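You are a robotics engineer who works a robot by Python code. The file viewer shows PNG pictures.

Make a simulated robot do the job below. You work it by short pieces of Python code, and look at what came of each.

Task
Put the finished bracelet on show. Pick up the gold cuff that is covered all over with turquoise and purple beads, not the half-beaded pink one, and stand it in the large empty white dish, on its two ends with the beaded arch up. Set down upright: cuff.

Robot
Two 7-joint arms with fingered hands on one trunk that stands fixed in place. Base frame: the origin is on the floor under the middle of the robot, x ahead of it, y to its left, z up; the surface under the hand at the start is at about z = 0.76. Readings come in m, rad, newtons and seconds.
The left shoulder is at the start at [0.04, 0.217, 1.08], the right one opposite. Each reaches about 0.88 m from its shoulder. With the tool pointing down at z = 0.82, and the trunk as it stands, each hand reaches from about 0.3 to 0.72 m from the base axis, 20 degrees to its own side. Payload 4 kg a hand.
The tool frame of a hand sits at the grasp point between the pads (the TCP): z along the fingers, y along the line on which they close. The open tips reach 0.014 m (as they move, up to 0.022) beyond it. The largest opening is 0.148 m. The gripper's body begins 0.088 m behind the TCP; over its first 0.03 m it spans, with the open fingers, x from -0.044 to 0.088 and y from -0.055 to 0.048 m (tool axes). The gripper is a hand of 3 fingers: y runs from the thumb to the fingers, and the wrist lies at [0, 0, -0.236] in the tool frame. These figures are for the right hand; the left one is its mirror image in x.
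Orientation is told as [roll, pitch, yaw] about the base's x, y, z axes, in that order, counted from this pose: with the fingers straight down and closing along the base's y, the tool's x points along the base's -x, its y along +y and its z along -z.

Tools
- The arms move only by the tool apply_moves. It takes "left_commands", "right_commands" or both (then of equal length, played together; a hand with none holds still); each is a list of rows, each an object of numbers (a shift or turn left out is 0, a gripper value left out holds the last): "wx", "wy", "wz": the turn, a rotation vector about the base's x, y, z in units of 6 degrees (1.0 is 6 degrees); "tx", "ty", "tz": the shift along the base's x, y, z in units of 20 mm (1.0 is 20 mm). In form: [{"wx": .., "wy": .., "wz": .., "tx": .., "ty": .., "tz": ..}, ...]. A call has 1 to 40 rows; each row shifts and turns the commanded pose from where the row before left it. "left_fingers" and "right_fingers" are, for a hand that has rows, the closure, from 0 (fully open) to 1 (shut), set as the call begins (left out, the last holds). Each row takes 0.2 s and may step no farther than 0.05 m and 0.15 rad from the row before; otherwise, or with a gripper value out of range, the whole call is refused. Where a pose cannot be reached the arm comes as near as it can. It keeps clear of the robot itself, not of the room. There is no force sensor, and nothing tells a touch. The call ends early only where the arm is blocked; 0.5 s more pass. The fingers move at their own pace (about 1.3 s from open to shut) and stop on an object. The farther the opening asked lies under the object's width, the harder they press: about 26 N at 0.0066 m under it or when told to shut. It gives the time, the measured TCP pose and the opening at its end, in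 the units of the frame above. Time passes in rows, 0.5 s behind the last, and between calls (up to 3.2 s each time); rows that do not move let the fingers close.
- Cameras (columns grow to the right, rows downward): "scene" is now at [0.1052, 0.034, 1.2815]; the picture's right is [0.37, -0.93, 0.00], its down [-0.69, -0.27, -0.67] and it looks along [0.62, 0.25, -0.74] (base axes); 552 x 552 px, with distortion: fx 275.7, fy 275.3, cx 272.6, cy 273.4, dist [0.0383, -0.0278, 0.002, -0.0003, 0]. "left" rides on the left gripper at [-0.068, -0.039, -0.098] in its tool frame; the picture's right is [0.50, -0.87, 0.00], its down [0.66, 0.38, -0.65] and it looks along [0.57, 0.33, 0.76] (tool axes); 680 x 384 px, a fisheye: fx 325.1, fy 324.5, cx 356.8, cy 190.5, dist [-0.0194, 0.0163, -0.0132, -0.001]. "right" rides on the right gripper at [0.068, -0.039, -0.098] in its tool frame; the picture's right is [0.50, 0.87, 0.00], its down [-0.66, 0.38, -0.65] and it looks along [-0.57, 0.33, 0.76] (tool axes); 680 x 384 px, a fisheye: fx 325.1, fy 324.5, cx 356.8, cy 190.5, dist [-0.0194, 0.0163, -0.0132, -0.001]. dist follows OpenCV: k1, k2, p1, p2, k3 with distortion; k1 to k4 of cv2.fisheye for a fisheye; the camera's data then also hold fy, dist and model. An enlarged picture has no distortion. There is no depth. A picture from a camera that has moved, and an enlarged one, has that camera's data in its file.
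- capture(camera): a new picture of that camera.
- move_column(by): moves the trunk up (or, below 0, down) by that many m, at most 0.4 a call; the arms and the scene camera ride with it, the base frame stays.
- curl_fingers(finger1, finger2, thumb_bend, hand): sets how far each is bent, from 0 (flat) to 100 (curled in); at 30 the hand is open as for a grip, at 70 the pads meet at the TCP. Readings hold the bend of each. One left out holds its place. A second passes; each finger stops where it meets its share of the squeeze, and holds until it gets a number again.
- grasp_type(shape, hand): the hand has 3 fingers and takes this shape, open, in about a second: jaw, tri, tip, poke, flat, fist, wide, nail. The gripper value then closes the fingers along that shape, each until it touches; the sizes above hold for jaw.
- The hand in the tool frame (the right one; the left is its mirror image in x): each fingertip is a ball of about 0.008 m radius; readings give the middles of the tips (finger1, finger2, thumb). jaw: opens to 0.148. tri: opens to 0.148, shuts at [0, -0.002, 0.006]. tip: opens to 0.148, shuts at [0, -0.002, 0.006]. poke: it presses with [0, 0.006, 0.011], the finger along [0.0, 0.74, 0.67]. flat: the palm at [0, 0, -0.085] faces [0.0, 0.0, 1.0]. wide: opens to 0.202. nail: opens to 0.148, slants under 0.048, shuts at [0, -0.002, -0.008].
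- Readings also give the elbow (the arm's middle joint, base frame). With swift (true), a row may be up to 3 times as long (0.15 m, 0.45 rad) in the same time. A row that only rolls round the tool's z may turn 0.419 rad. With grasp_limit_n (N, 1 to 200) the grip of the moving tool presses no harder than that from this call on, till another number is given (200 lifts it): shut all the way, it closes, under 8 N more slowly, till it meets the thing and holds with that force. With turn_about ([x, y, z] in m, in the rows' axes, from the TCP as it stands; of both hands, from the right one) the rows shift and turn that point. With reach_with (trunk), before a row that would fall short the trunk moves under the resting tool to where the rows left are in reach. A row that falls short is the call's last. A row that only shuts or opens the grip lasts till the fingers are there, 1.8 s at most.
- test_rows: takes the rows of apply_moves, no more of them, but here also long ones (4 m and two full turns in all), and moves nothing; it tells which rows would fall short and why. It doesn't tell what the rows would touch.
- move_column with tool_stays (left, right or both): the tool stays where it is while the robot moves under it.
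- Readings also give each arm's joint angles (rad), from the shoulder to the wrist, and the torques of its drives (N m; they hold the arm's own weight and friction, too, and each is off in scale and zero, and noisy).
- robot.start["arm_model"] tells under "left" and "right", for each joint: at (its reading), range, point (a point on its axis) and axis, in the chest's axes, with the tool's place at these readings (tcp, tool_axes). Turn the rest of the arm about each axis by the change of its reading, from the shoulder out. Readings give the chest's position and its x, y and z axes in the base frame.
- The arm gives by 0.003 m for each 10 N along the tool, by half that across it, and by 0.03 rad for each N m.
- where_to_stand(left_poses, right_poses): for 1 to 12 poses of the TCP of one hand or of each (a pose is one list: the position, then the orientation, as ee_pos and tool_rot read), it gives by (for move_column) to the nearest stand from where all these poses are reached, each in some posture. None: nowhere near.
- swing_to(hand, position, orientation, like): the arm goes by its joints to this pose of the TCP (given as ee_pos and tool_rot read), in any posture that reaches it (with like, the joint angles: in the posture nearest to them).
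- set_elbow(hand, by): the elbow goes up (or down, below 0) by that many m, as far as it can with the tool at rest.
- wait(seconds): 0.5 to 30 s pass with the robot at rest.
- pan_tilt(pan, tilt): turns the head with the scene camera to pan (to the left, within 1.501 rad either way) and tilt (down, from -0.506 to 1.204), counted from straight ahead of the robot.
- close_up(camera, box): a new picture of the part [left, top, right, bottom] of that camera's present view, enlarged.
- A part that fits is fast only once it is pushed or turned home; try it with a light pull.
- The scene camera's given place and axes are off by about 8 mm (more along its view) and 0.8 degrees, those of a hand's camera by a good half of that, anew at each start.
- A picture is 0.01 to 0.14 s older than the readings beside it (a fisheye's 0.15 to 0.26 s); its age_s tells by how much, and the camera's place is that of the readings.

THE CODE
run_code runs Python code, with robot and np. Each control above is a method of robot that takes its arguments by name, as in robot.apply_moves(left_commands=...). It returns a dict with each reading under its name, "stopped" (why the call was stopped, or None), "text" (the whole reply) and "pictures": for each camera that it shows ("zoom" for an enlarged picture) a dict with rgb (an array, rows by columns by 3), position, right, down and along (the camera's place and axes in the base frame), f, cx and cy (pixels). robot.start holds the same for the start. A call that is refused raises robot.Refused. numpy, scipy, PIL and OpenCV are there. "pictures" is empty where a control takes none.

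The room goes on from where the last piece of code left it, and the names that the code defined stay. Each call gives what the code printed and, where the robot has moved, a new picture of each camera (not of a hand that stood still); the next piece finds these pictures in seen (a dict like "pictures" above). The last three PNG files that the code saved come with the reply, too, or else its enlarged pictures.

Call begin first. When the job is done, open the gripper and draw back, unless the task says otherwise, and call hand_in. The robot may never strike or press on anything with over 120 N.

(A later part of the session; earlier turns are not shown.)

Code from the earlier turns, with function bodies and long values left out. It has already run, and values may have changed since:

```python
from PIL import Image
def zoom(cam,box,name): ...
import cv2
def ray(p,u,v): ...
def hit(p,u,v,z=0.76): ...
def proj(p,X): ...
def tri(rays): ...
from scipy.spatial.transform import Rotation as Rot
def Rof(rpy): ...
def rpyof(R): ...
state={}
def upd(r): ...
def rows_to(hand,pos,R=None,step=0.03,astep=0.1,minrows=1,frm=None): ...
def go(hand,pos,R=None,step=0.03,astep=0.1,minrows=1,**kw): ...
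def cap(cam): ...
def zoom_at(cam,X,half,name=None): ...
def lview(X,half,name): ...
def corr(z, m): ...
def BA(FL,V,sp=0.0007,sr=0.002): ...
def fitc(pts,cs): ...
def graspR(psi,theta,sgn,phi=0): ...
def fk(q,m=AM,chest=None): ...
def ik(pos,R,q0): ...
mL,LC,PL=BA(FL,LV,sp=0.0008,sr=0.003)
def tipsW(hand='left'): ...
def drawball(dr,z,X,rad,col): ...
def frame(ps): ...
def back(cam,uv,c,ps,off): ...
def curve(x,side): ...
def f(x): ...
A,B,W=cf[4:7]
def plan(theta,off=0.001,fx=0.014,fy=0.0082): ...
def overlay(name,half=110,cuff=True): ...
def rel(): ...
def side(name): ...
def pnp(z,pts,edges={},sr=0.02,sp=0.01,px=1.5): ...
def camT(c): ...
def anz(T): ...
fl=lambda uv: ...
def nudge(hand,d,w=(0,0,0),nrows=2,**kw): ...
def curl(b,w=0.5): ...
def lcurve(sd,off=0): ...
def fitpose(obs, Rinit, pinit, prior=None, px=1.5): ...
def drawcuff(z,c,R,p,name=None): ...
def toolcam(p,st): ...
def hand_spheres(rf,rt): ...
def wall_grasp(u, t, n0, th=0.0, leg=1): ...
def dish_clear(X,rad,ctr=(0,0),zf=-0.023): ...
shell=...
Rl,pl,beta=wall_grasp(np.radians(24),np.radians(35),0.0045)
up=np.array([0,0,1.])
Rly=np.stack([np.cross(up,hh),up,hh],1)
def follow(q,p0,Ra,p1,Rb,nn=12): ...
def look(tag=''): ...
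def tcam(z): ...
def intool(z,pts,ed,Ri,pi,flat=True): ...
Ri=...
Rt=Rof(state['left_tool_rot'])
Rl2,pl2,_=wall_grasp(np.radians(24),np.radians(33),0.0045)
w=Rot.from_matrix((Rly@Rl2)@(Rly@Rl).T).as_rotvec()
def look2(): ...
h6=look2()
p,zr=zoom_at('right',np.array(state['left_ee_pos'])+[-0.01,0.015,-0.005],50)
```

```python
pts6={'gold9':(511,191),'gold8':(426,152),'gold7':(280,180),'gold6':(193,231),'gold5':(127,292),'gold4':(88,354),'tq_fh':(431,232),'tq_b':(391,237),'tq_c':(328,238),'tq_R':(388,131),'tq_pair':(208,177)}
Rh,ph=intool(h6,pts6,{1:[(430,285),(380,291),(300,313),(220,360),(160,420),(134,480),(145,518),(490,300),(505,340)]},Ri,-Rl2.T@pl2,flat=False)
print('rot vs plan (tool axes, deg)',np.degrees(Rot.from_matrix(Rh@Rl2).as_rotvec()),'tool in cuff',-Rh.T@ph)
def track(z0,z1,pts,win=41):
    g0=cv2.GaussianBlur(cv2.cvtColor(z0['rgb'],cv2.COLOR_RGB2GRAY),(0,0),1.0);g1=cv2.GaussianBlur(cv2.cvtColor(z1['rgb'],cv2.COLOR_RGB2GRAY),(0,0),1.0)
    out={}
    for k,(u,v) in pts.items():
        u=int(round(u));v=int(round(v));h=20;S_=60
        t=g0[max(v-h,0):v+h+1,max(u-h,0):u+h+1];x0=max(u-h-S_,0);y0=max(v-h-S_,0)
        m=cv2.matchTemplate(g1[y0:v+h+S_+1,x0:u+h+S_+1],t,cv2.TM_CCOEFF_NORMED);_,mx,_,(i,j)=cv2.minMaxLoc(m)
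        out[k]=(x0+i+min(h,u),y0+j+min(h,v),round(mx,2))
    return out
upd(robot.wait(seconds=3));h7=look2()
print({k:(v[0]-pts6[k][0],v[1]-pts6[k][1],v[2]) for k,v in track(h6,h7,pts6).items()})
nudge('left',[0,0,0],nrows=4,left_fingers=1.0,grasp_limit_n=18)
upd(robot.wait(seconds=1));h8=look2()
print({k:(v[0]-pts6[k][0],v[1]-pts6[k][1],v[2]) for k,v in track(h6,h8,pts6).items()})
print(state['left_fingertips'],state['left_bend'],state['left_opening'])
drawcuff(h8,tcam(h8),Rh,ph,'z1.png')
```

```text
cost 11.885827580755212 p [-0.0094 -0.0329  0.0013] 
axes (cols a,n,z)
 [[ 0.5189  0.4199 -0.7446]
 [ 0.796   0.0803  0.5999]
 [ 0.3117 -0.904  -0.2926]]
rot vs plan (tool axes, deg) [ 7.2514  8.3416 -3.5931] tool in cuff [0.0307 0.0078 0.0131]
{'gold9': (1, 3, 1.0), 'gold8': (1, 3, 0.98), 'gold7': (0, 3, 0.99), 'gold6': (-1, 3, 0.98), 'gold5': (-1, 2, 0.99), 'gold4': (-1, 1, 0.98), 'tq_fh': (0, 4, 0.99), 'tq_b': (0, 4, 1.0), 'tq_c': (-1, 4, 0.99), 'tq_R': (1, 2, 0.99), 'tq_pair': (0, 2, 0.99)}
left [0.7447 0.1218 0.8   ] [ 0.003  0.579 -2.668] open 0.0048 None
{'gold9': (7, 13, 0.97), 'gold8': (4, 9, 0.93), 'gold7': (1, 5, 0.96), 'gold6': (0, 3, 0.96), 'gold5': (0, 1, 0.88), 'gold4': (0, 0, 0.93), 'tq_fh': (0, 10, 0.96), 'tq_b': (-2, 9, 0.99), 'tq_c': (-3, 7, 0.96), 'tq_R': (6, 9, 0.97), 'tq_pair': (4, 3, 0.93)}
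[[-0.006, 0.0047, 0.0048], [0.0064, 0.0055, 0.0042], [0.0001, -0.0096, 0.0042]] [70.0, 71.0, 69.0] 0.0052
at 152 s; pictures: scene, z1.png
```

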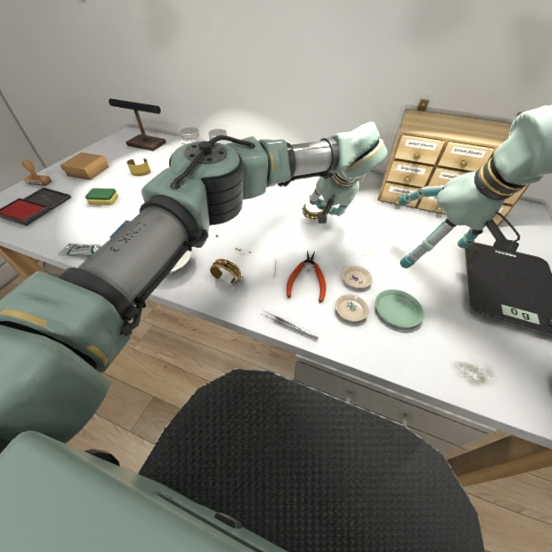

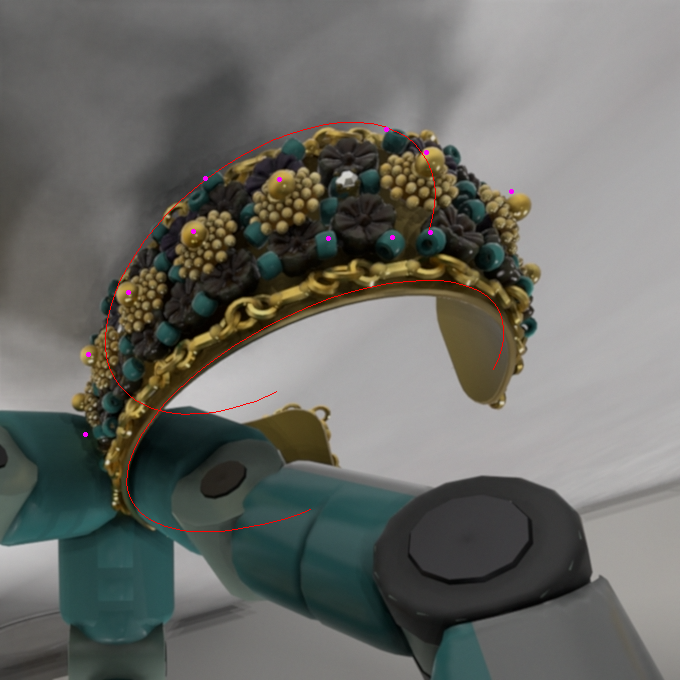

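```python
def inhand(z,ref,refpts,Ri,pi,thr=0.8):
    tr=track(ref,z,refpts);pts={k:v[:2] for k,v in tr.items() if v[2]>thr};print(len(pts),'pts')
    R,p=fitpose([(tcam(z),pts,{})],Ri,pi);return R,p,pts
def clearance(Rh,ph,ctr=(0,0)):
    R=Rh.T;p=-Rh.T@ph
    for rf,rt in [(0.008,0.0095),(0.014,0.015),(0.008,0.02)]:
        nm,X,rad=hand_spheres(rf,rt);X=X@R.T+p;cd=dish_clear(X,rad,ctr);o=np.argsort(cd)
        seen_=[];s=''
        for i in o:
            if nm[i] not in seen_: seen_.append(nm[i]);s+=' %s %.1f'%(nm[i],cd[i]*1e3)
            if len(seen_)>4: break
        print(rf,rt,s)
Rh,ph,pts8=inhand(h8,h6,pts6,Rh,ph)
print('rot vs plan',np.degrees(Rot.from_matrix(Rh@Rl2).as_rotvec()))
clearance(Rh,ph)
upd(robot.wait(seconds=4));h9=look2()
print({k:(v[0]-pts8[k][0],v[1]-pts8[k][1],v[2]) for k,v in track(h8,h9,pts8).items()})
```

```text
11 pts
cost 3.5644978362498603 p [-0.0089 -0.0328  0.    ] 
axes (cols a,n,z)
 [[ 0.5173  0.3842 -0.7647]
 [ 0.7912  0.1259  0.5985]
 [ 0.3262 -0.9146 -0.2389]]
rot vs plan [ 9.5529 10.6151 -2.5836]
0.008 0.0095  th2 -4.7 th3 -4.7 f22 6.2 f21 6.2 f20 10.3
0.014 0.015  th2 -7.1 th3 -7.1 f21 4.2 f22 5.3 f20 5.7
0.008 0.02  th2 -9.4 th3 -9.4 f22 6.2 f21 6.2 f20 10.3
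{'gold9': (8, 2, 0.99), 'gold8': (10, 2, 0.97), 'gold7': (9, 1, 0.98), 'gold6': (8, 0, 0.98), 'gold5': (6, -1, 0.95), 'gold4': (5, -2, 0.97), 'tq_fh': (9, 4, 0.99), 'tq_b': (9, 3, 0.99), 'tq_c': (10, 3, 0.99), 'tq_R': (9, 1, 0.99), 'tq_pair': (8, -1, 0.99)}
at 156 s; pictures: scene, 253_zoom.png
```

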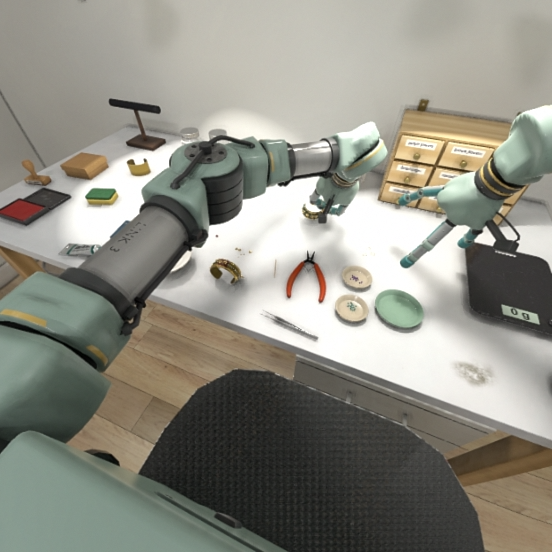

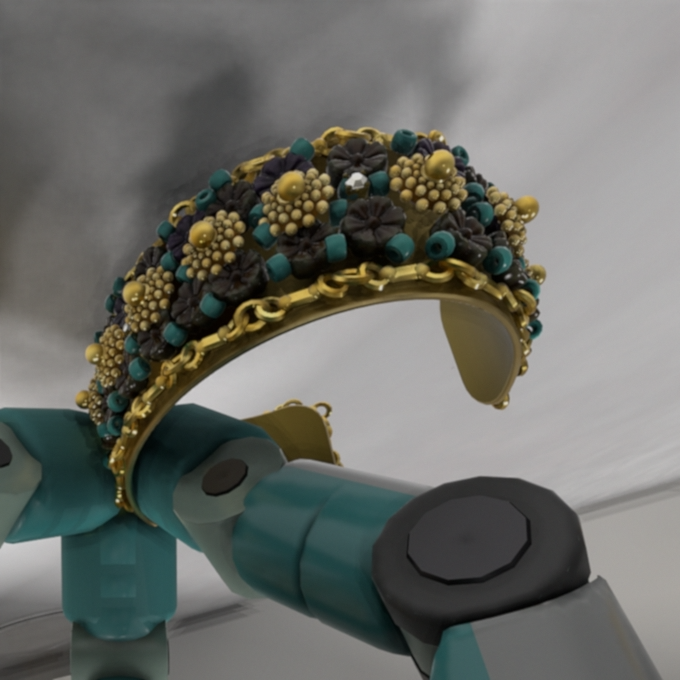

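```python
def wall2(u,t,xr,n0):
    R,p,beta=wall_grasp(u,t,n0)
    piv=np.array([0,-0.002,0.004]);P=np.array([A*np.cos(u),n0,B*np.sin(u)])+R[:,1]*0.001
    R2=R@Rot.from_rotvec([-xr,0,0]).as_matrix()
    return R2,P-R2@piv,beta
def clr(R,p,rf,rt):
    nm,X,rad=hand_spheres(rf,rt);X=X@R.T+p
    ct=X[:,1]+W/2-rad;cd=dish_clear(X,rad);cs=np.linalg.norm(X[:,None]-shell,axis=2).min(1)-rad
    cs[[i for i,k in enumerate(nm) if k[-1]=='0']]=1
    return (ct.min()*1e3,nm[ct.argmin()]),(cd.min()*1e3,nm[cd.argmin()]),(cs.min()*1e3,nm[cs.argmin()])
D_=np.radians
for u in [8,14,20,26]:
  for t in [40,45,50,55]:
    R,p,beta=wall2(D_(u),D_(t),D_(6),0.005);c=clr(R,p,0.009,0.016);o='pick table %5.1f %s cuff %5.1f %s |'%(c[0]+c[2])
    for dt,xr in [(0,8),(-10,8),(0,15),(-10,15)]:
        R,p,beta=wall2(D_(u),D_(t+dt),D_(xr),0.005);c=clr(R,p,0.012,0.015);o+=' %5.1f %s'%c[1]
    print(u,round(beta),t,o)
```

```text
8 10 40 pick table   4.3 f10 cuff   1.1 f21 |  -1.0 f21  -5.7 f21  -0.3 f21  -5.3 f21
8 10 45 pick table   3.7 f10 cuff   1.1 f21 |   1.0 f21  -3.3 f21   1.9 f21  -2.8 f21
8 10 50 pick table   2.0 cam cuff  -0.1 th2 |   2.7 f21  -1.0 f21   3.7 f20  -0.3 f21
8 10 55 pick table  -9.3 cam cuff  -2.4 th2 |   4.0 f20   1.0 f21   5.0 f20   1.9 f21
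14 18 40 pick table   4.3 f10 cuff   1.1 f21 |   2.9 f21  -1.3 f21   3.5 f21  -1.3 f21
14 18 45 pick table   3.7 f10 cuff   1.1 f21 |   4.8 f21   1.0 f21   5.5 f21   1.1 f21
14 18 50 pick table   2.0 cam cuff   0.9 th2 |   6.3 f20   2.9 f21   7.1 f20   3.5 f21
14 18 55 pick table  -9.3 cam cuff  -1.5 th2 |   7.5 f20   4.8 f21   8.4 f20   5.5 f21
20 26 40 pick table   4.3 f10 cuff   1.1 f21 |   7.0 f21   1.3 th2   2.7 th2  -2.2 th2
20 26 45 pick table   3.7 f10 cuff   1.1 f21 |   8.6 f20   4.5 th2   5.1 th2   0.3 th2
20 26 50 pick table   2.0 cam cuff   1.1 f21 |   9.9 f20   7.0 f21   7.3 th2   2.7 th2
20 26 55 pick table  -9.3 cam cuff  -0.3 th2 |  11.2 f20   8.6 f20   9.4 th2   5.1 th2
26 33 40 pick table   4.3 f10 cuff   1.0 f21 |   2.5 th2  -3.2 th2  -1.9 th2  -6.2 th2
26 33 45 pick table   3.7 f10 cuff   1.1 f21 |   5.1 th2  -0.3 th2   0.2 th2  -4.1 th2
26 33 50 pick table   2.0 cam cuff   1.1 f21 |   7.6 th2   2.5 th2   2.1 th2  -1.9 th2
26 33 55 pick table  -9.3 cam cuff   0.3 th2 |   9.9 th2   5.1 th2   4.0 th2   0.2 th2
at 156 s; pictures: none, as the robot has not moved
```

```python
Rh,ph,pts9=inhand(h9,h8,pts8,Rh,ph)
print('rot vs plan',np.degrees(Rot.from_matrix(Rh@Rl2).as_rotvec()))
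Rly2=Rot.from_euler('z',-10,degrees=True).as_matrix()@Rly;ply2=np.array([0.705,0.175,0.778])
Rput=Rly2@Rh.T;Pput=ply2-Rput@ph;print(Pput,rpyof(Rput))
print(robot.test_rows(left_commands=rows_to('left',Pput+[0,0,0.012],Rput)+rows_to('left',Pput,Rput,frm=(Pput+[0,0,0.012],Rput)))['text'])
R3,p3,_=wall2(D_(18),D_(47),D_(7),0.005)
Rp3=Rly2@R3;Pp3=Rly2@p3+ply2
print(robot.test_rows(left_commands=rows_to('left',Pp3,Rp3))['text'])
print(follow(np.array(state['left_joint angles']),np.array(state['left_ee_pos']),Rof(state['left_tool_rot']),Pp3,Rp3))
print('cam',Pp3+Rp3@np.array([-0.068,-0.039,-0.098]))
```

```text
11 pts
cost 4.05864266357753 p [-0.0087 -0.0334  0.0002] 
axes (cols a,n,z)
 [[ 0.5033  0.403  -0.7643]
 [ 0.7941  0.1331  0.5931]
 [ 0.3407 -0.9055 -0.2531]]
rot vs plan [ 9.7744  9.4096 -1.9768]
[0.7185 0.1443 0.7862] [ 0.1459  0.4148 -2.9044]
every row is in reach
left fingertips at the last pose, as now bent (base frame): [[0.716, 0.139, 0.779], [0.727, 0.142, 0.785], [0.72, 0.154, 0.779]]
every row is in reach
left fingertips at the last pose, as now bent (base frame): [[0.72, 0.143, 0.777], [0.728, 0.146, 0.787], [0.721, 0.157, 0.78]]
(array([ 1.5418,  0.3968, -1.7237,  1.4495, -2.8549,  1.4981,  2.7654]), np.float64(2.899432801617569e-07), np.float64(0.0074594350010217525))
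cam [0.5945 0.1471 0.7992]
at 156 s; pictures: scene
```

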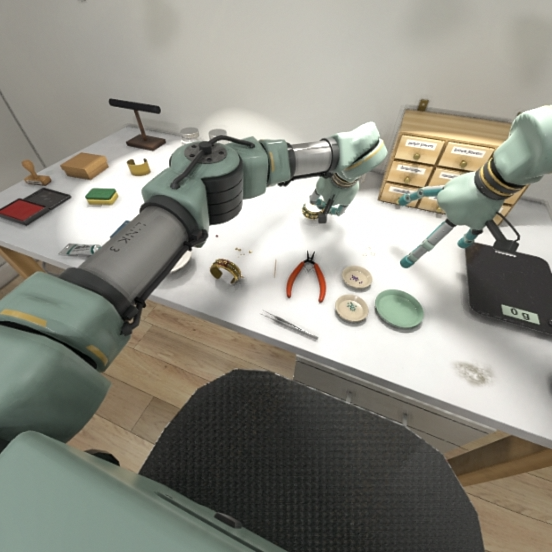

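```python
Rly2=Rot.from_euler('z',-25,degrees=True).as_matrix()@Rly;ply2=np.array([0.715,0.17,0.778])
Rput=Rly2@Rh.T;Pput=ply2-Rput@ph
Rp3=Rly2@R3;Pp3=Rly2@p3+ply2
print(follow(np.array(state['left_joint angles']),np.array(state['left_ee_pos']),Rof(state['left_tool_rot']),Pp3,Rp3))
print('cam',Pp3+Rp3@np.array([-0.068,-0.039,-0.098]))
tx=robot.test_rows(left_commands=rows_to('left',Pput+[0,0,0.012],Rput)+rows_to('left',Pput,Rput,frm=(Pput+[0,0,0.012],Rput)))['text'];print(tx)
if 'every row' in tx:
    r=go('left',Pput+[0,0,0.008],Rput,step=0.006,astep=0.04)
    h10=look2();Rh,ph,pts10=inhand(h10,h9,pts9,Rh,ph)
    Rt=Rof(state['left_tool_rot']);print('cuff world',Rt@ph+state['left_ee_pos'],'\n',Rt@Rh)
    p,zr=zoom_at('right',np.array(state['left_ee_pos'])+[-0.01,0.015,-0.005],50)
    Image.fromarray(np.hstack([h10['rgb'],zr['rgb'][::-1,::-1]])).save('z1.png')
```

```text
(array([ 1.4927,  0.4914, -1.6403,  1.5003, -2.7662,  1.2725,  2.5798]), np.float64(3.1008043043313385e-07), np.float64(0.09610883303048867))
cam [0.601  0.1716 0.7992]
every row is in reach
left fingertips at the last pose, as now bent (base frame): [[0.716, 0.133, 0.778], [0.728, 0.133, 0.785], [0.724, 0.145, 0.779]]
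left [0.7212 0.1365 0.7936] [0.145 0.412 3.111] open 0.0038 elbow [0.3864, 0.3269, 1.0]
11 pts
cost 4.557560665057229 p [-0.0081 -0.033  -0.    ] 
axes (cols a,n,z)
 [[ 0.4966  0.3997 -0.7704]
 [ 0.798   0.1389  0.5865]
 [ 0.3414 -0.9061 -0.25  ]]
cuff world [0.7166 0.1693 0.786 ] 
 [[ 0.5183 -0.001  -0.8552]
 [-0.8552 -0.0065 -0.5183]
 [-0.0051  1.     -0.0042]]
at 160 s; pictures: scene, left, z1.png
```

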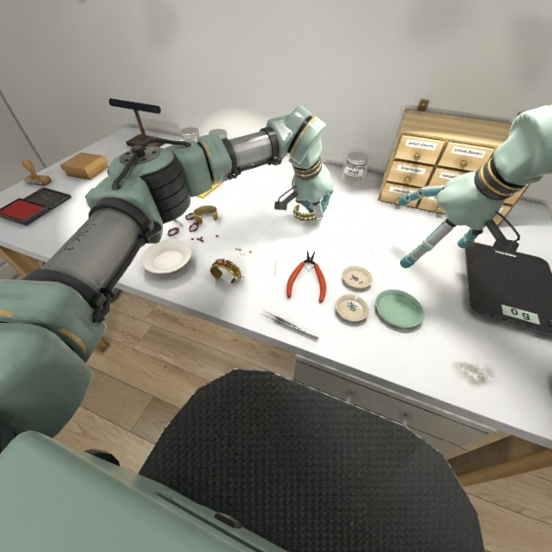

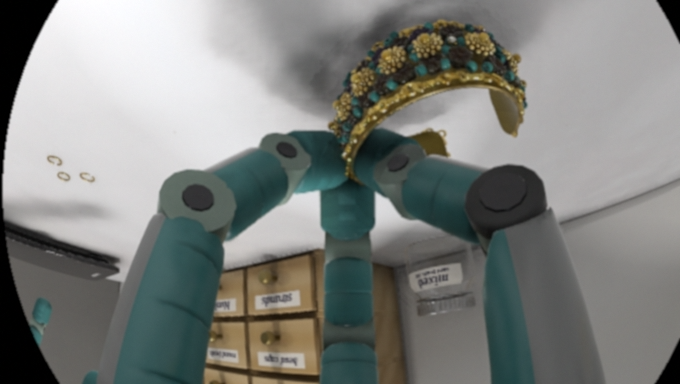

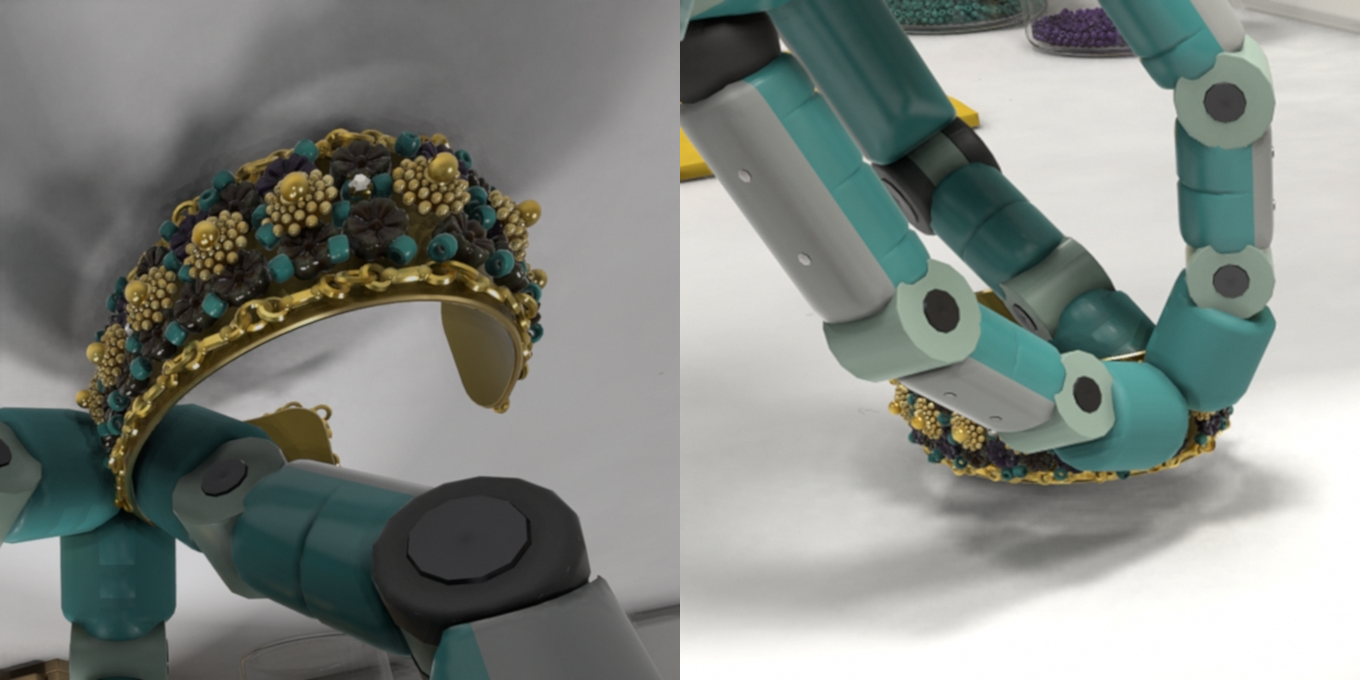

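```python
nudge('left',[0,0,-0.008],nrows=6)
h11=look2();Rh,ph,pts11=inhand(h11,h10,pts10,Rh,ph)
nudge('left',[0,0,0],nrows=6,left_fingers=0.915)
upd(robot.wait(seconds=0.5))
h12=look2();Rh2,ph2,pts12=inhand(h12,h11,pts11,Rh,ph,thr=0.7)
Rt=Rof(state['left_tool_rot']);print('cuff world',Rt@ph2+state['left_ee_pos'],'\n',Rt@Rh2,state['left_fingertips'])
p,zr=zoom_at('right',np.array(state['left_ee_pos'])+[-0.01,0.015,-0.005],50)
Image.fromarray(np.hstack([np.array(drawcuff(h12,tcam(h12),Rh2,ph2)),zr['rgb'][::-1,::-1]])).save('z1.png')
```

```text
left [0.7215 0.1361 0.786 ] [0.145 0.412 3.111] open 0.0038 None
10 pts
cost 58.48799133002878 p [-0.0089 -0.035   0.0006] 
axes (cols a,n,z)
 [[ 0.4944  0.408  -0.7675]
 [ 0.7956  0.1433  0.5887]
 [ 0.3502 -0.9017 -0.2537]]
left [0.7215 0.1361 0.7863] [0.144 0.412 3.113] open 0.0117 None
10 pts
cost 62.15275754936685 p [-0.009  -0.0352  0.0015] 
axes (cols a,n,z)
 [[ 0.5058  0.4162 -0.7556]
 [ 0.787   0.1361  0.6018]
 [ 0.3533 -0.899  -0.2587]]
cuff world [0.7168 0.1709 0.7767] 
 [[ 0.5343  0.0171 -0.8451]
 [-0.8452 -0.0062 -0.5345]
 [-0.0144  0.9998  0.0111]] [[-0.012, 0.0063, 0.006], [0.0128, 0.0068, 0.0063], [0.0001, -0.0134, 0.0059]]
at 164 s; pictures: scene, left, z1.png
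```

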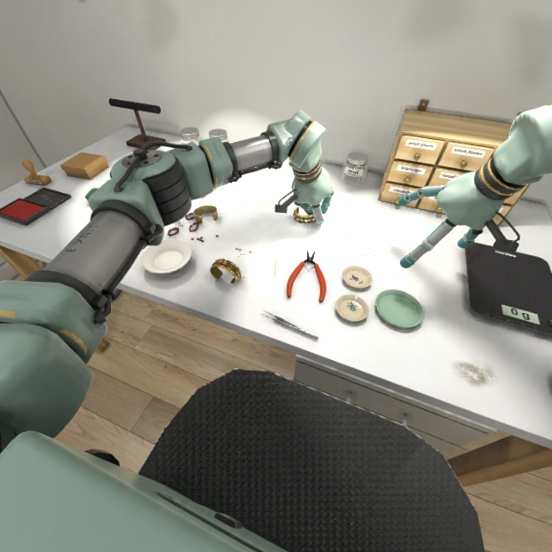

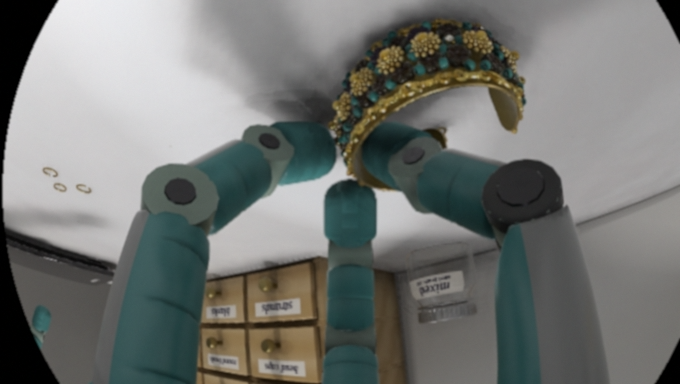

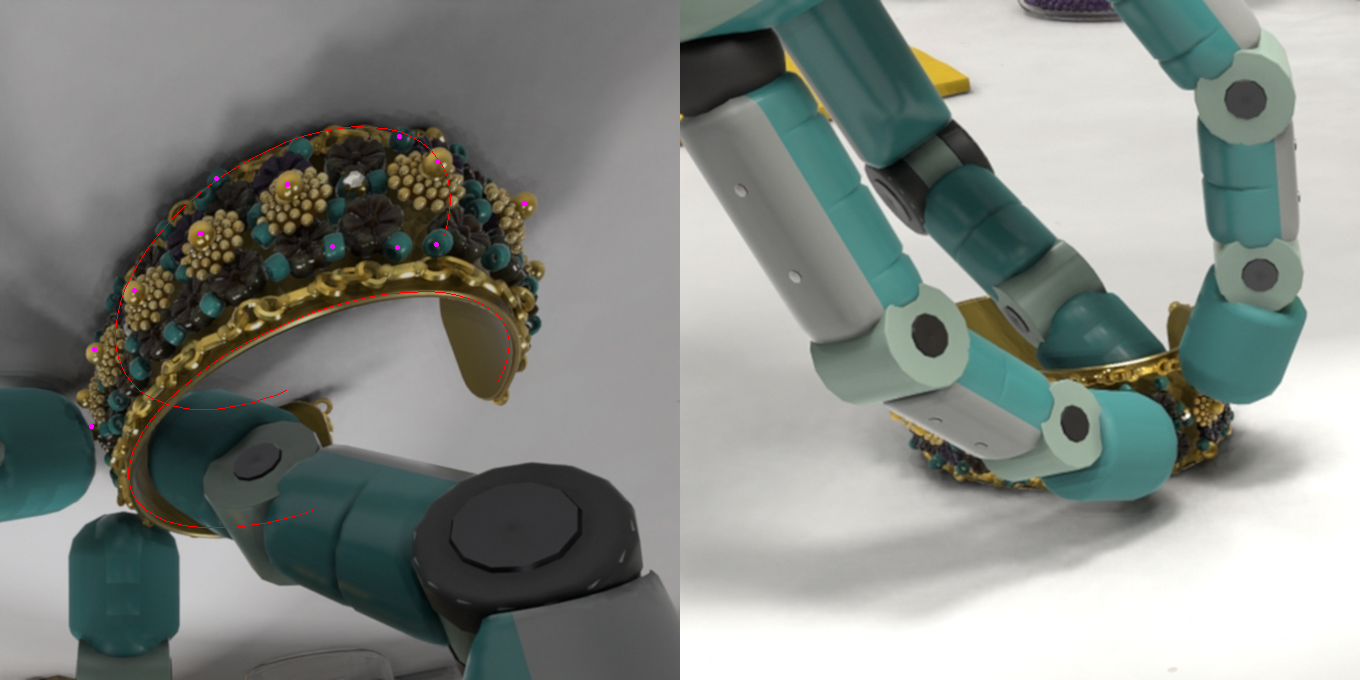

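```python
aa=np.array([0.528,-0.849,0]);aa/=np.linalg.norm(aa);Rly3=np.stack([aa,up,np.cross(aa,up)],1);ply3=np.array([0.7166,0.1702,0.7773])
R3,p3,_=wall2(D_(18),D_(47),D_(7),0.0075)
Rp3=Rly3@R3;Pp3=Rly3@p3+ply3;print(Pp3,clr(R3,p3,0.014,0.014))
r=go('left',Pp3,Rp3,step=0.003,astep=0.04);print(r['left_joint angles'])
h13=look2()
Rt=Rof(state['left_tool_rot'])
p,zr=zoom_at('right',np.array(state['left_ee_pos'])+[-0.01,0.015,-0.005],50)
Image.fromarray(h13['rgb']).save('z2.png')
Image.fromarray(np.hstack([np.array(drawcuff(h13,corr(h13,mL),Rly3,ply3)),zr['rgb'][::-1,::-1]])).save('z1.png')
```

```text
[0.723  0.1393 0.7877] ((np.float64(3.115128185981213), 'f10'), (np.float64(5.765765408540654), 'f20'), (np.float64(4.993842409124153), 'th2'))
left [0.7222 0.1416 0.7876] [ 0.13   0.817 -2.982] open 0.0118 elbow [0.3703, 0.3644, 0.967]
[1.445, 0.499, -1.546, 1.517, -2.813, 1.333, 2.512]
at 167 s; pictures: scene, left, z2.png, z1.png
```

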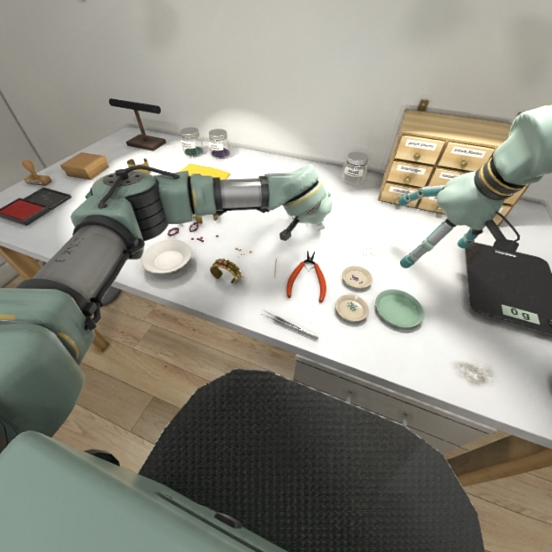

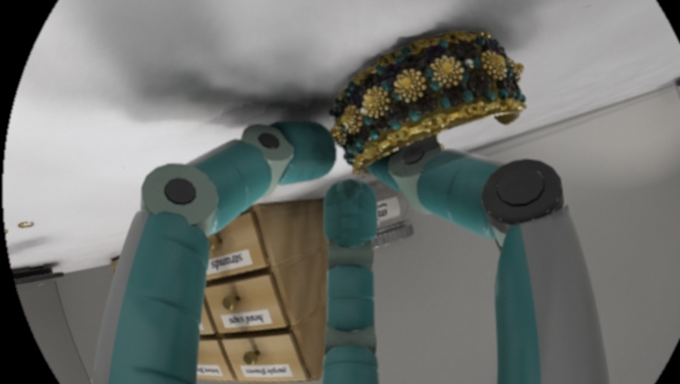

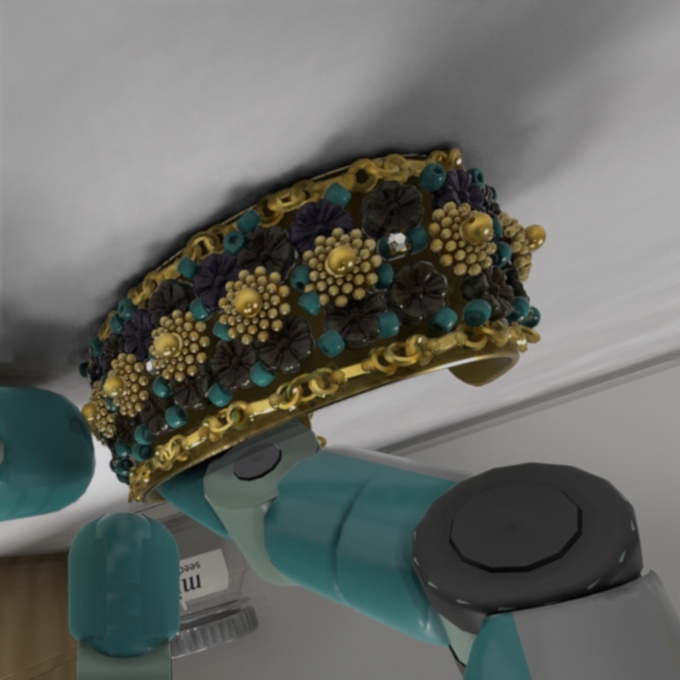

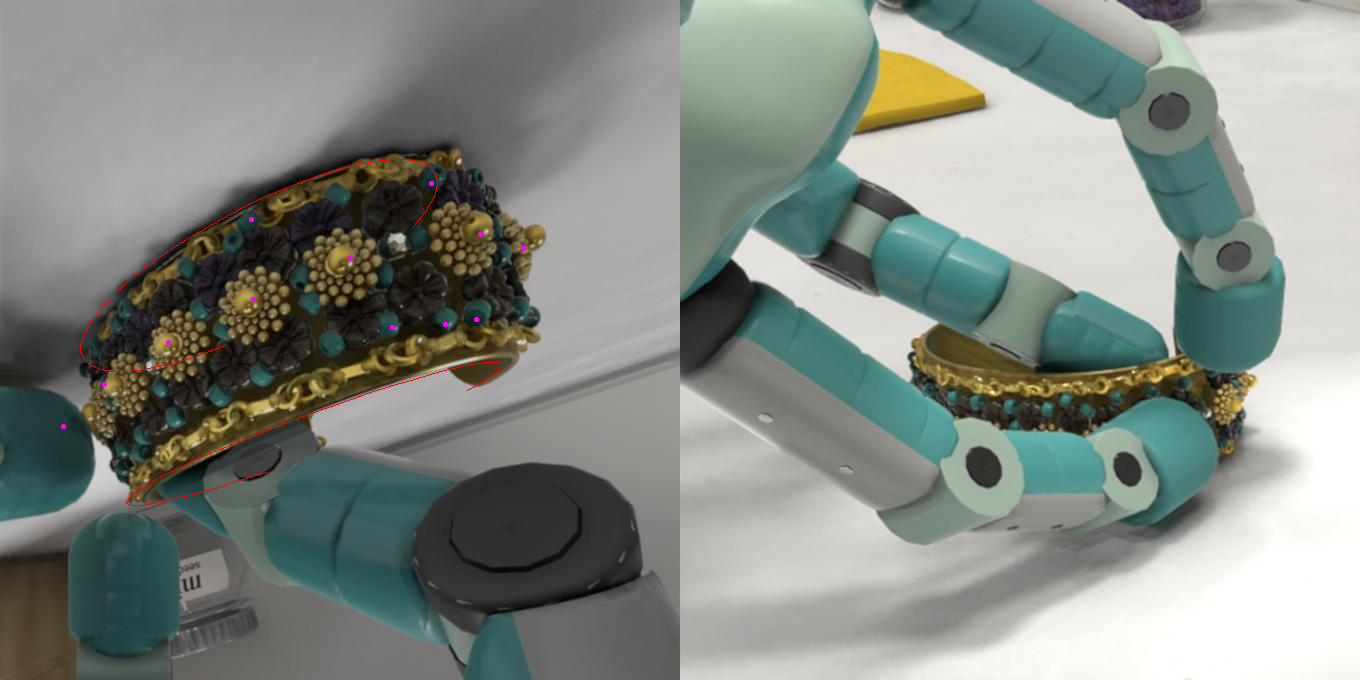

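```python
pts13={'gold9':(536,236),'gold8':(479,227),'gold7':(341,259),'gold6':(247,301),'gold5':(167,345),'gold4':(113,386),'tq_fh':(477,313),'tq_b':(444,319),'tq_c':(388,324),'tq_R':(433,177),'tq_pair':(248,221)}
Rt=Rof(h13['rot'])
Rh3,ph3=intool(h13,pts13,{1:[(500,356),(440,369),(380,388),(320,410),(200,463),(160,487)]},Rt.T@Rly3,Rt.T@(ply3-h13['ee']))
print('cuff world',Rt@ph3+h13['ee'],'\n',Rt@Rh3)
piv=np.array([0,-0.002,0.004]);Pv=Rh3.T@(piv-ph3);print('pivot in cuff',Pv,'u',np.degrees(np.arctan2(Pv[2]/B,Pv[0]/A)),'rho',np.hypot(Pv[2]/B,Pv[0]/A))
print('tool y in cuff',Rh3.T@[0,1,0],'z',Rh3.T@[0,0,1]);print('plan y',R3[:,1],'z',R3[:,2],'pivot',R3@piv+p3)
clearance(Rh3,ph3)
drawcuff(h13,tcam(h13),Rh3,ph3,'z1.png')
```

```text
cost 5.9485000455032795 p [-0.0074 -0.0318  0.0034] 
axes (cols a,n,z)
 [[ 0.3269  0.7277 -0.6029]
 [ 0.8269  0.0885  0.5553]
 [ 0.4575 -0.6801 -0.5728]]
cuff world [0.7176 0.1724 0.777 ] 
 [[ 0.61   -0.002  -0.7924]
 [-0.7924  0.     -0.61  ]
 [ 0.0013  1.     -0.0016]]
pivot in cuff [0.0274 0.0077 0.0117] u 29.40819498995423 rho 1.045818581181787
tool y in cuff [0.8269 0.0885 0.5553] z [ 0.4575 -0.6801 -0.5728]
plan y [0.8777 0.0831 0.472 ] z [ 0.3973 -0.6769 -0.6196] pivot [0.0295 0.0075 0.0075]
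0.008 0.0095  th2 13.9 th3 13.9 f21 15.3 f20 15.4 f22 17.1
0.014 0.015  f20 11.3 f21 11.3 th2 11.4 th3 11.4 f22 15.8
0.008 0.02  th2 9.2 th3 9.2 f21 15.3 f20 15.4 th0 15.4
at 167 s; pictures: z1.png
```

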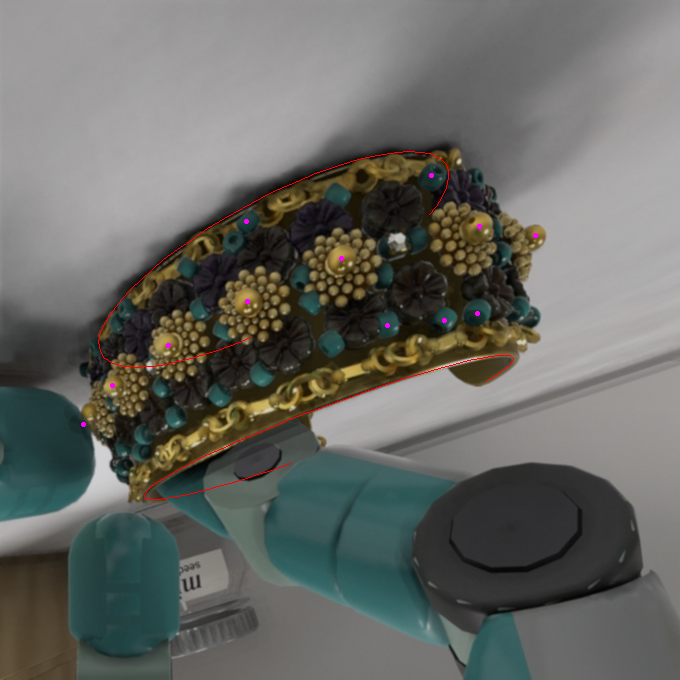

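```python
Rcw=Rt@Rh3
Rw,pw,_=wall2(D_(18),D_(47),D_(7),0.0078)
dR=(Rcw@Rw)@Rt.T;w=Rot.from_matrix(dR).as_rotvec();d=Rcw@(pw-(-Rh3.T@ph3))+Rt[:,1]*0.0005;print(d,w)
nudge('left',d,w=w,nrows=5)
h14=look2();Rh4,ph4,pts14=inhand(h14,h13,pts13,Rh3,ph3,thr=0.7)
def pivinfo(Rh,ph):
    Pv=Rh.T@(piv-ph);print('pivot in cuff',Pv,'u',np.degrees(np.arctan2(Pv[2]/B,Pv[0]/A)),'rho',np.hypot(Pv[2]/B,Pv[0]/A),'y',Rh.T@[0,1,0],'z',Rh.T@[0,0,1])
pivinfo(Rh4,ph4)
nudge('left',[0,0,0],nrows=3,left_fingers=0.945)
nudge('left',[0,0,-0.003],nrows=3)
h15=look2();Rh4,ph4,pts15=inhand(h15,h14,pts14,Rh4,ph4,thr=0.7);pivinfo(Rh4,ph4);print(state['left_fingertips'])
p,zr=zoom_at('right',np.array(state['left_ee_pos'])+[-0.01,0.015,-0.005],50)
Image.fromarray(np.hstack([np.array(drawcuff(h15,tcam(h15),Rh4,ph4)),zr['rgb'][::-1,::-1]])).save('z1.png')
```

```text
[0.0049 0.0001 0.0002] [ 0.0058 -0.0042  0.0984]
left [0.7265 0.1401 0.7858] [ 0.12   0.819 -2.889] open 0.0118 None
10 pts
cost 3.051729709191405 p [-0.0075 -0.0349  0.0015] 
axes (cols a,n,z)
 [[ 0.2796  0.7305 -0.623 ]
 [ 0.8691  0.0831  0.4875]
 [ 0.4079 -0.6779 -0.6116]]
pivot in cuff [0.0317 0.0065 0.0098] u 22.231163903036407 rho 1.1387283083761808 y [0.8691 0.0831 0.4875] z [ 0.4079 -0.6779 -0.6116]
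left [0.7266 0.1411 0.7872] [ 0.121  0.822 -2.891] open 0.0098 None
left [0.7275 0.1398 0.7852] [ 0.121  0.823 -2.889] open 0.0091 None
8 pts
cost 4.955925222833265 p [-0.005  -0.035  -0.0045] 
axes (cols a,n,z)
 [[ 0.2294  0.7259 -0.6484]
 [ 0.8173  0.2181  0.5333]
 [ 0.5286 -0.6523 -0.5432]]
pivot in cuff [0.0326 0.0053 0.0098] u 21.4622054777281 rho 1.1664815073987853 y [0.8173 0.2181 0.5333] z [ 0.5286 -0.6523 -0.5432]
[[-0.0059, 0.004, 0.0033], [0.0065, 0.0039, 0.0034], [0.0002, -0.0114, 0.0047]]
at 171 s; pictures: scene, left, z1.png
```

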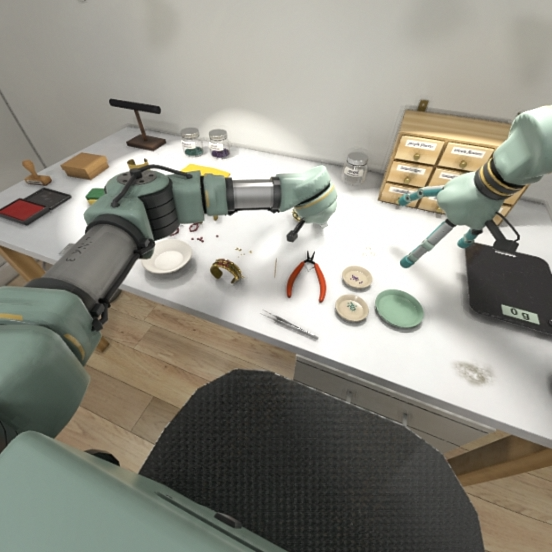

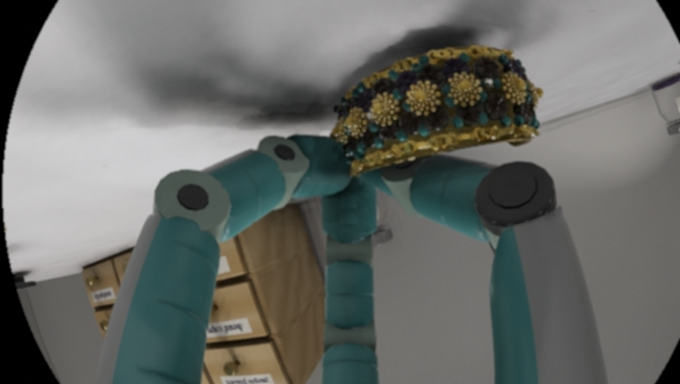

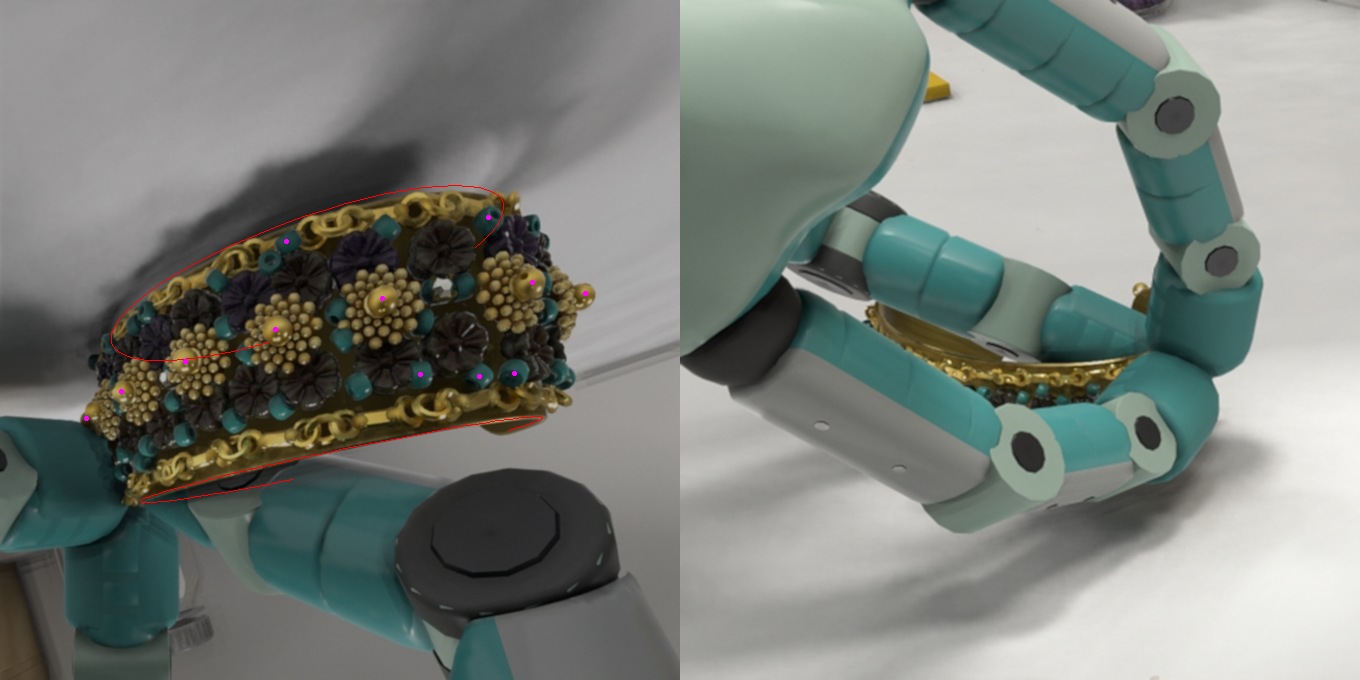

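```python
curl((69,69,64),w=1.0)
Rt=Rof(state['left_tool_rot']);yo=Rt[:,1].copy();yo[2]=0;yo/=np.linalg.norm(yo)
nudge('left',yo*0.002,nrows=2)
nudge('left',[0,0,-0.0035],nrows=3)
h16=look2();Rh4,ph4,pts16=inhand(h16,h14,pts14,Rh4,ph4,thr=0.7);pivinfo(Rh4,ph4);print(state['left_fingertips'])
Rt=Rof(state['left_tool_rot']);print('cuff world',Rt@ph4+h16['ee'],'\n',Rt@Rh4)
p,zr=zoom_at('right',np.array(state['left_ee_pos'])+[-0.01,0.015,-0.005],50)
Image.fromarray(np.hstack([np.array(drawcuff(h16,tcam(h16),Rh4,ph4)),zr['rgb'][::-1,::-1]])).save('z1.png')
```

```text
(69, 69, 64) [69.0, 70.0, 64.0] [[-0.0093, 0.0057, 0.0066], [0.009, 0.005, 0.0035], [-0.0001, -0.0168, 0.0051]] 0.0084
left [0.7285 0.1379 0.7847] [ 0.12  0.82 -2.89] open 0.0087 None
left [0.7283 0.1387 0.7803] [ 0.12  0.82 -2.89] open 0.0102 None
10 pts
cost 4.407815332486545 p [-0.0055 -0.0379 -0.0062] 
axes (cols a,n,z)
 [[ 0.313   0.7353 -0.6011]
 [ 0.8389  0.0827  0.538 ]
 [ 0.4453 -0.6727 -0.5909]]
pivot in cuff [0.0364 0.0002 0.01  ] u 19.77032722482378 rho 1.288920432971091 y [0.8389 0.0827 0.538 ] z [ 0.4453 -0.6727 -0.5909]
[[-0.0093, 0.0057, 0.0066], [0.0088, 0.0046, 0.0068], [-0.0003, -0.0196, 0.0062]]
cuff world [0.7139 0.1747 0.7774] 
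 [[ 0.6694  0.0063 -0.7429]
 [-0.7429 -0.     -0.6694]
 [-0.0043  1.      0.0047]]
at 175 s; pictures: scene, left, z1.png
```

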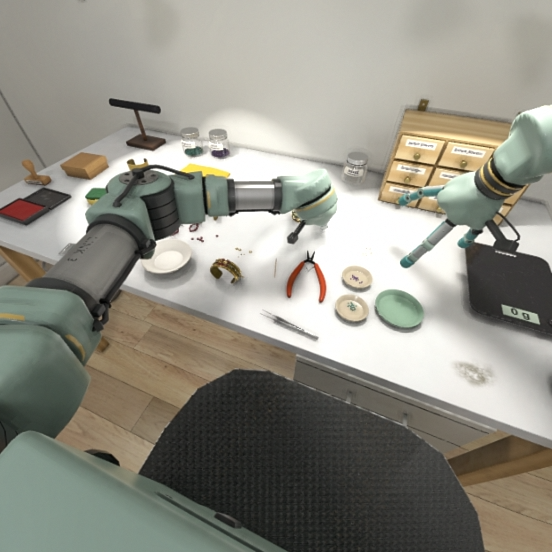

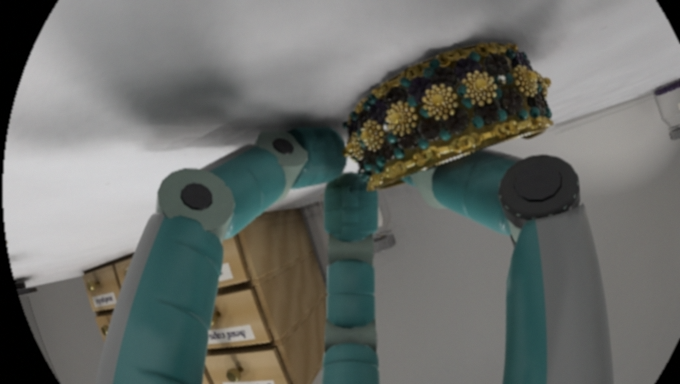

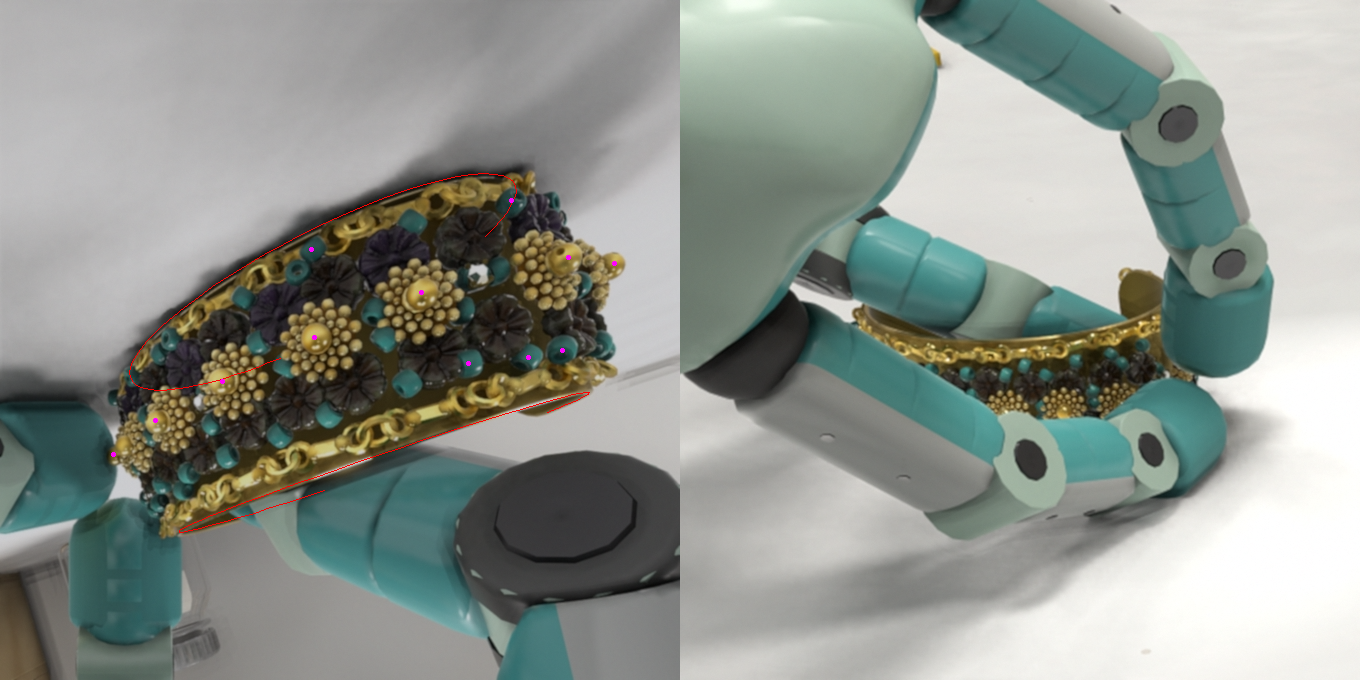

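```python
for n0 in [0.0,0.001,0.002,0.003]:
    R,p,_=wall2(D_(20),D_(47),D_(7),n0);nm,X,rad=hand_spheres(0.008,0.0105);X=X@R.T+p
    cs=np.linalg.norm(X[:,None]-shell,axis=2).min(1)-rad
    print(n0,{k:round(1e3*min(cs[i] for i in range(len(nm)) if nm[i]==k),1) for k in['th1','th2','th3','f11','f12','f21']},clr(R,p,0.008,0.0105)[:2])
nudge('left',[0,0,0.001],nrows=1)
r=nudge('left',[0,0,0],nrows=6,left_fingers=1.0,grasp_limit_n=16)
upd(robot.wait(seconds=1))
h17=look2();Rh5,ph5,pts17=inhand(h17,h16,pts16,Rh4,ph4,thr=0.7);pivinfo(Rh5,ph5);print(state['left_fingertips'],state['left_opening'])
Rt=Rof(state['left_tool_rot']);print('cuff world',Rt@ph5+h17['ee'],'\n',Rt@Rh5)
p,zr=zoom_at('right',np.array(state['left_ee_pos'])+[-0.01,0.015,-0.005],50)
Image.fromarray(np.hstack([np.array(drawcuff(h17,tcam(h17),Rh5,ph5)),zr['rgb'][::-1,::-1]])).save('z1.png');clearance(Rh5,ph5)
```

```text
0.0 {'th1': np.float64(1.2), 'th2': np.float64(-0.5), 'th3': np.float64(6.1), 'f11': np.float64(1.3), 'f12': np.float64(13.7), 'f21': np.float64(-1.2)} ((np.float64(-0.834102057438185), 'f10'), (np.float64(12.984735829675092), 'f20'))
0.001 {'th1': np.float64(1.4), 'th2': np.float64(0.3), 'th3': np.float64(7.0), 'f11': np.float64(1.3), 'f12': np.float64(13.8), 'f21': np.float64(-1.1)} ((np.float64(0.16589794256181498), 'f10'), (np.float64(12.807565803555075), 'f20'))
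0.002 {'th1': np.float64(1.7), 'th2': np.float64(0.9), 'th3': np.float64(8.0), 'f11': np.float64(1.4), 'f12': np.float64(13.8), 'f21': np.float64(-0.9)} ((np.float64(1.165897942561816), 'f10'), (np.float64(12.611782804976489), 'f20'))
0.003 {'th1': np.float64(2.0), 'th2': np.float64(1.6), 'th3': np.float64(8.9), 'f11': np.float64(1.3), 'f12': np.float64(13.7), 'f21': np.float64(-0.6)} ((np.float64(2.165897942561815), 'f10'), (np.float64(12.390696157249295), 'f20'))
left [0.7299 0.1389 0.7816] [ 0.12  0.82 -2.89] open 0.0102 None
left [0.73   0.1386 0.7815] [ 0.12  0.82 -2.89] open 0.0056 None
10 pts
cost 3.8868225195302113 p [-0.0077 -0.0362 -0.0057] 
axes (cols a,n,z)
 [[ 0.315   0.7268 -0.6103]
 [ 0.8405  0.0851  0.5351]
 [ 0.4408 -0.6815 -0.5841]]
pivot in cuff [0.0355 0.0019 0.0079] u 16.391293045844968 rho 1.2300109269842685 y [0.8405 0.0851 0.5351] z [ 0.4408 -0.6815 -0.5841]
[[-0.0056, 0.0015, 0.0057], [0.0048, 0.0025, 0.0044], [-0.0001, -0.0128, 0.0054]] 0.0056
cuff world [0.7148 0.1726 0.7769] 
 [[ 0.6677 -0.0054 -0.7444]
 [-0.7444 -0.0043 -0.6677]
 [ 0.0004  1.     -0.0069]]
0.008 0.0095  f20 9.4 f21 9.4 f22 13.0 th3 15.3 th2 15.3
0.014 0.015  f20 5.9 f21 6.0 f22 12.2 th3 12.6 th2 12.6
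0.008 0.02  f20 9.4 f21 9.4 th3 10.1 th2 10.1 th0 12.1
at 178 s; pictures: scene, left, z1.png
```

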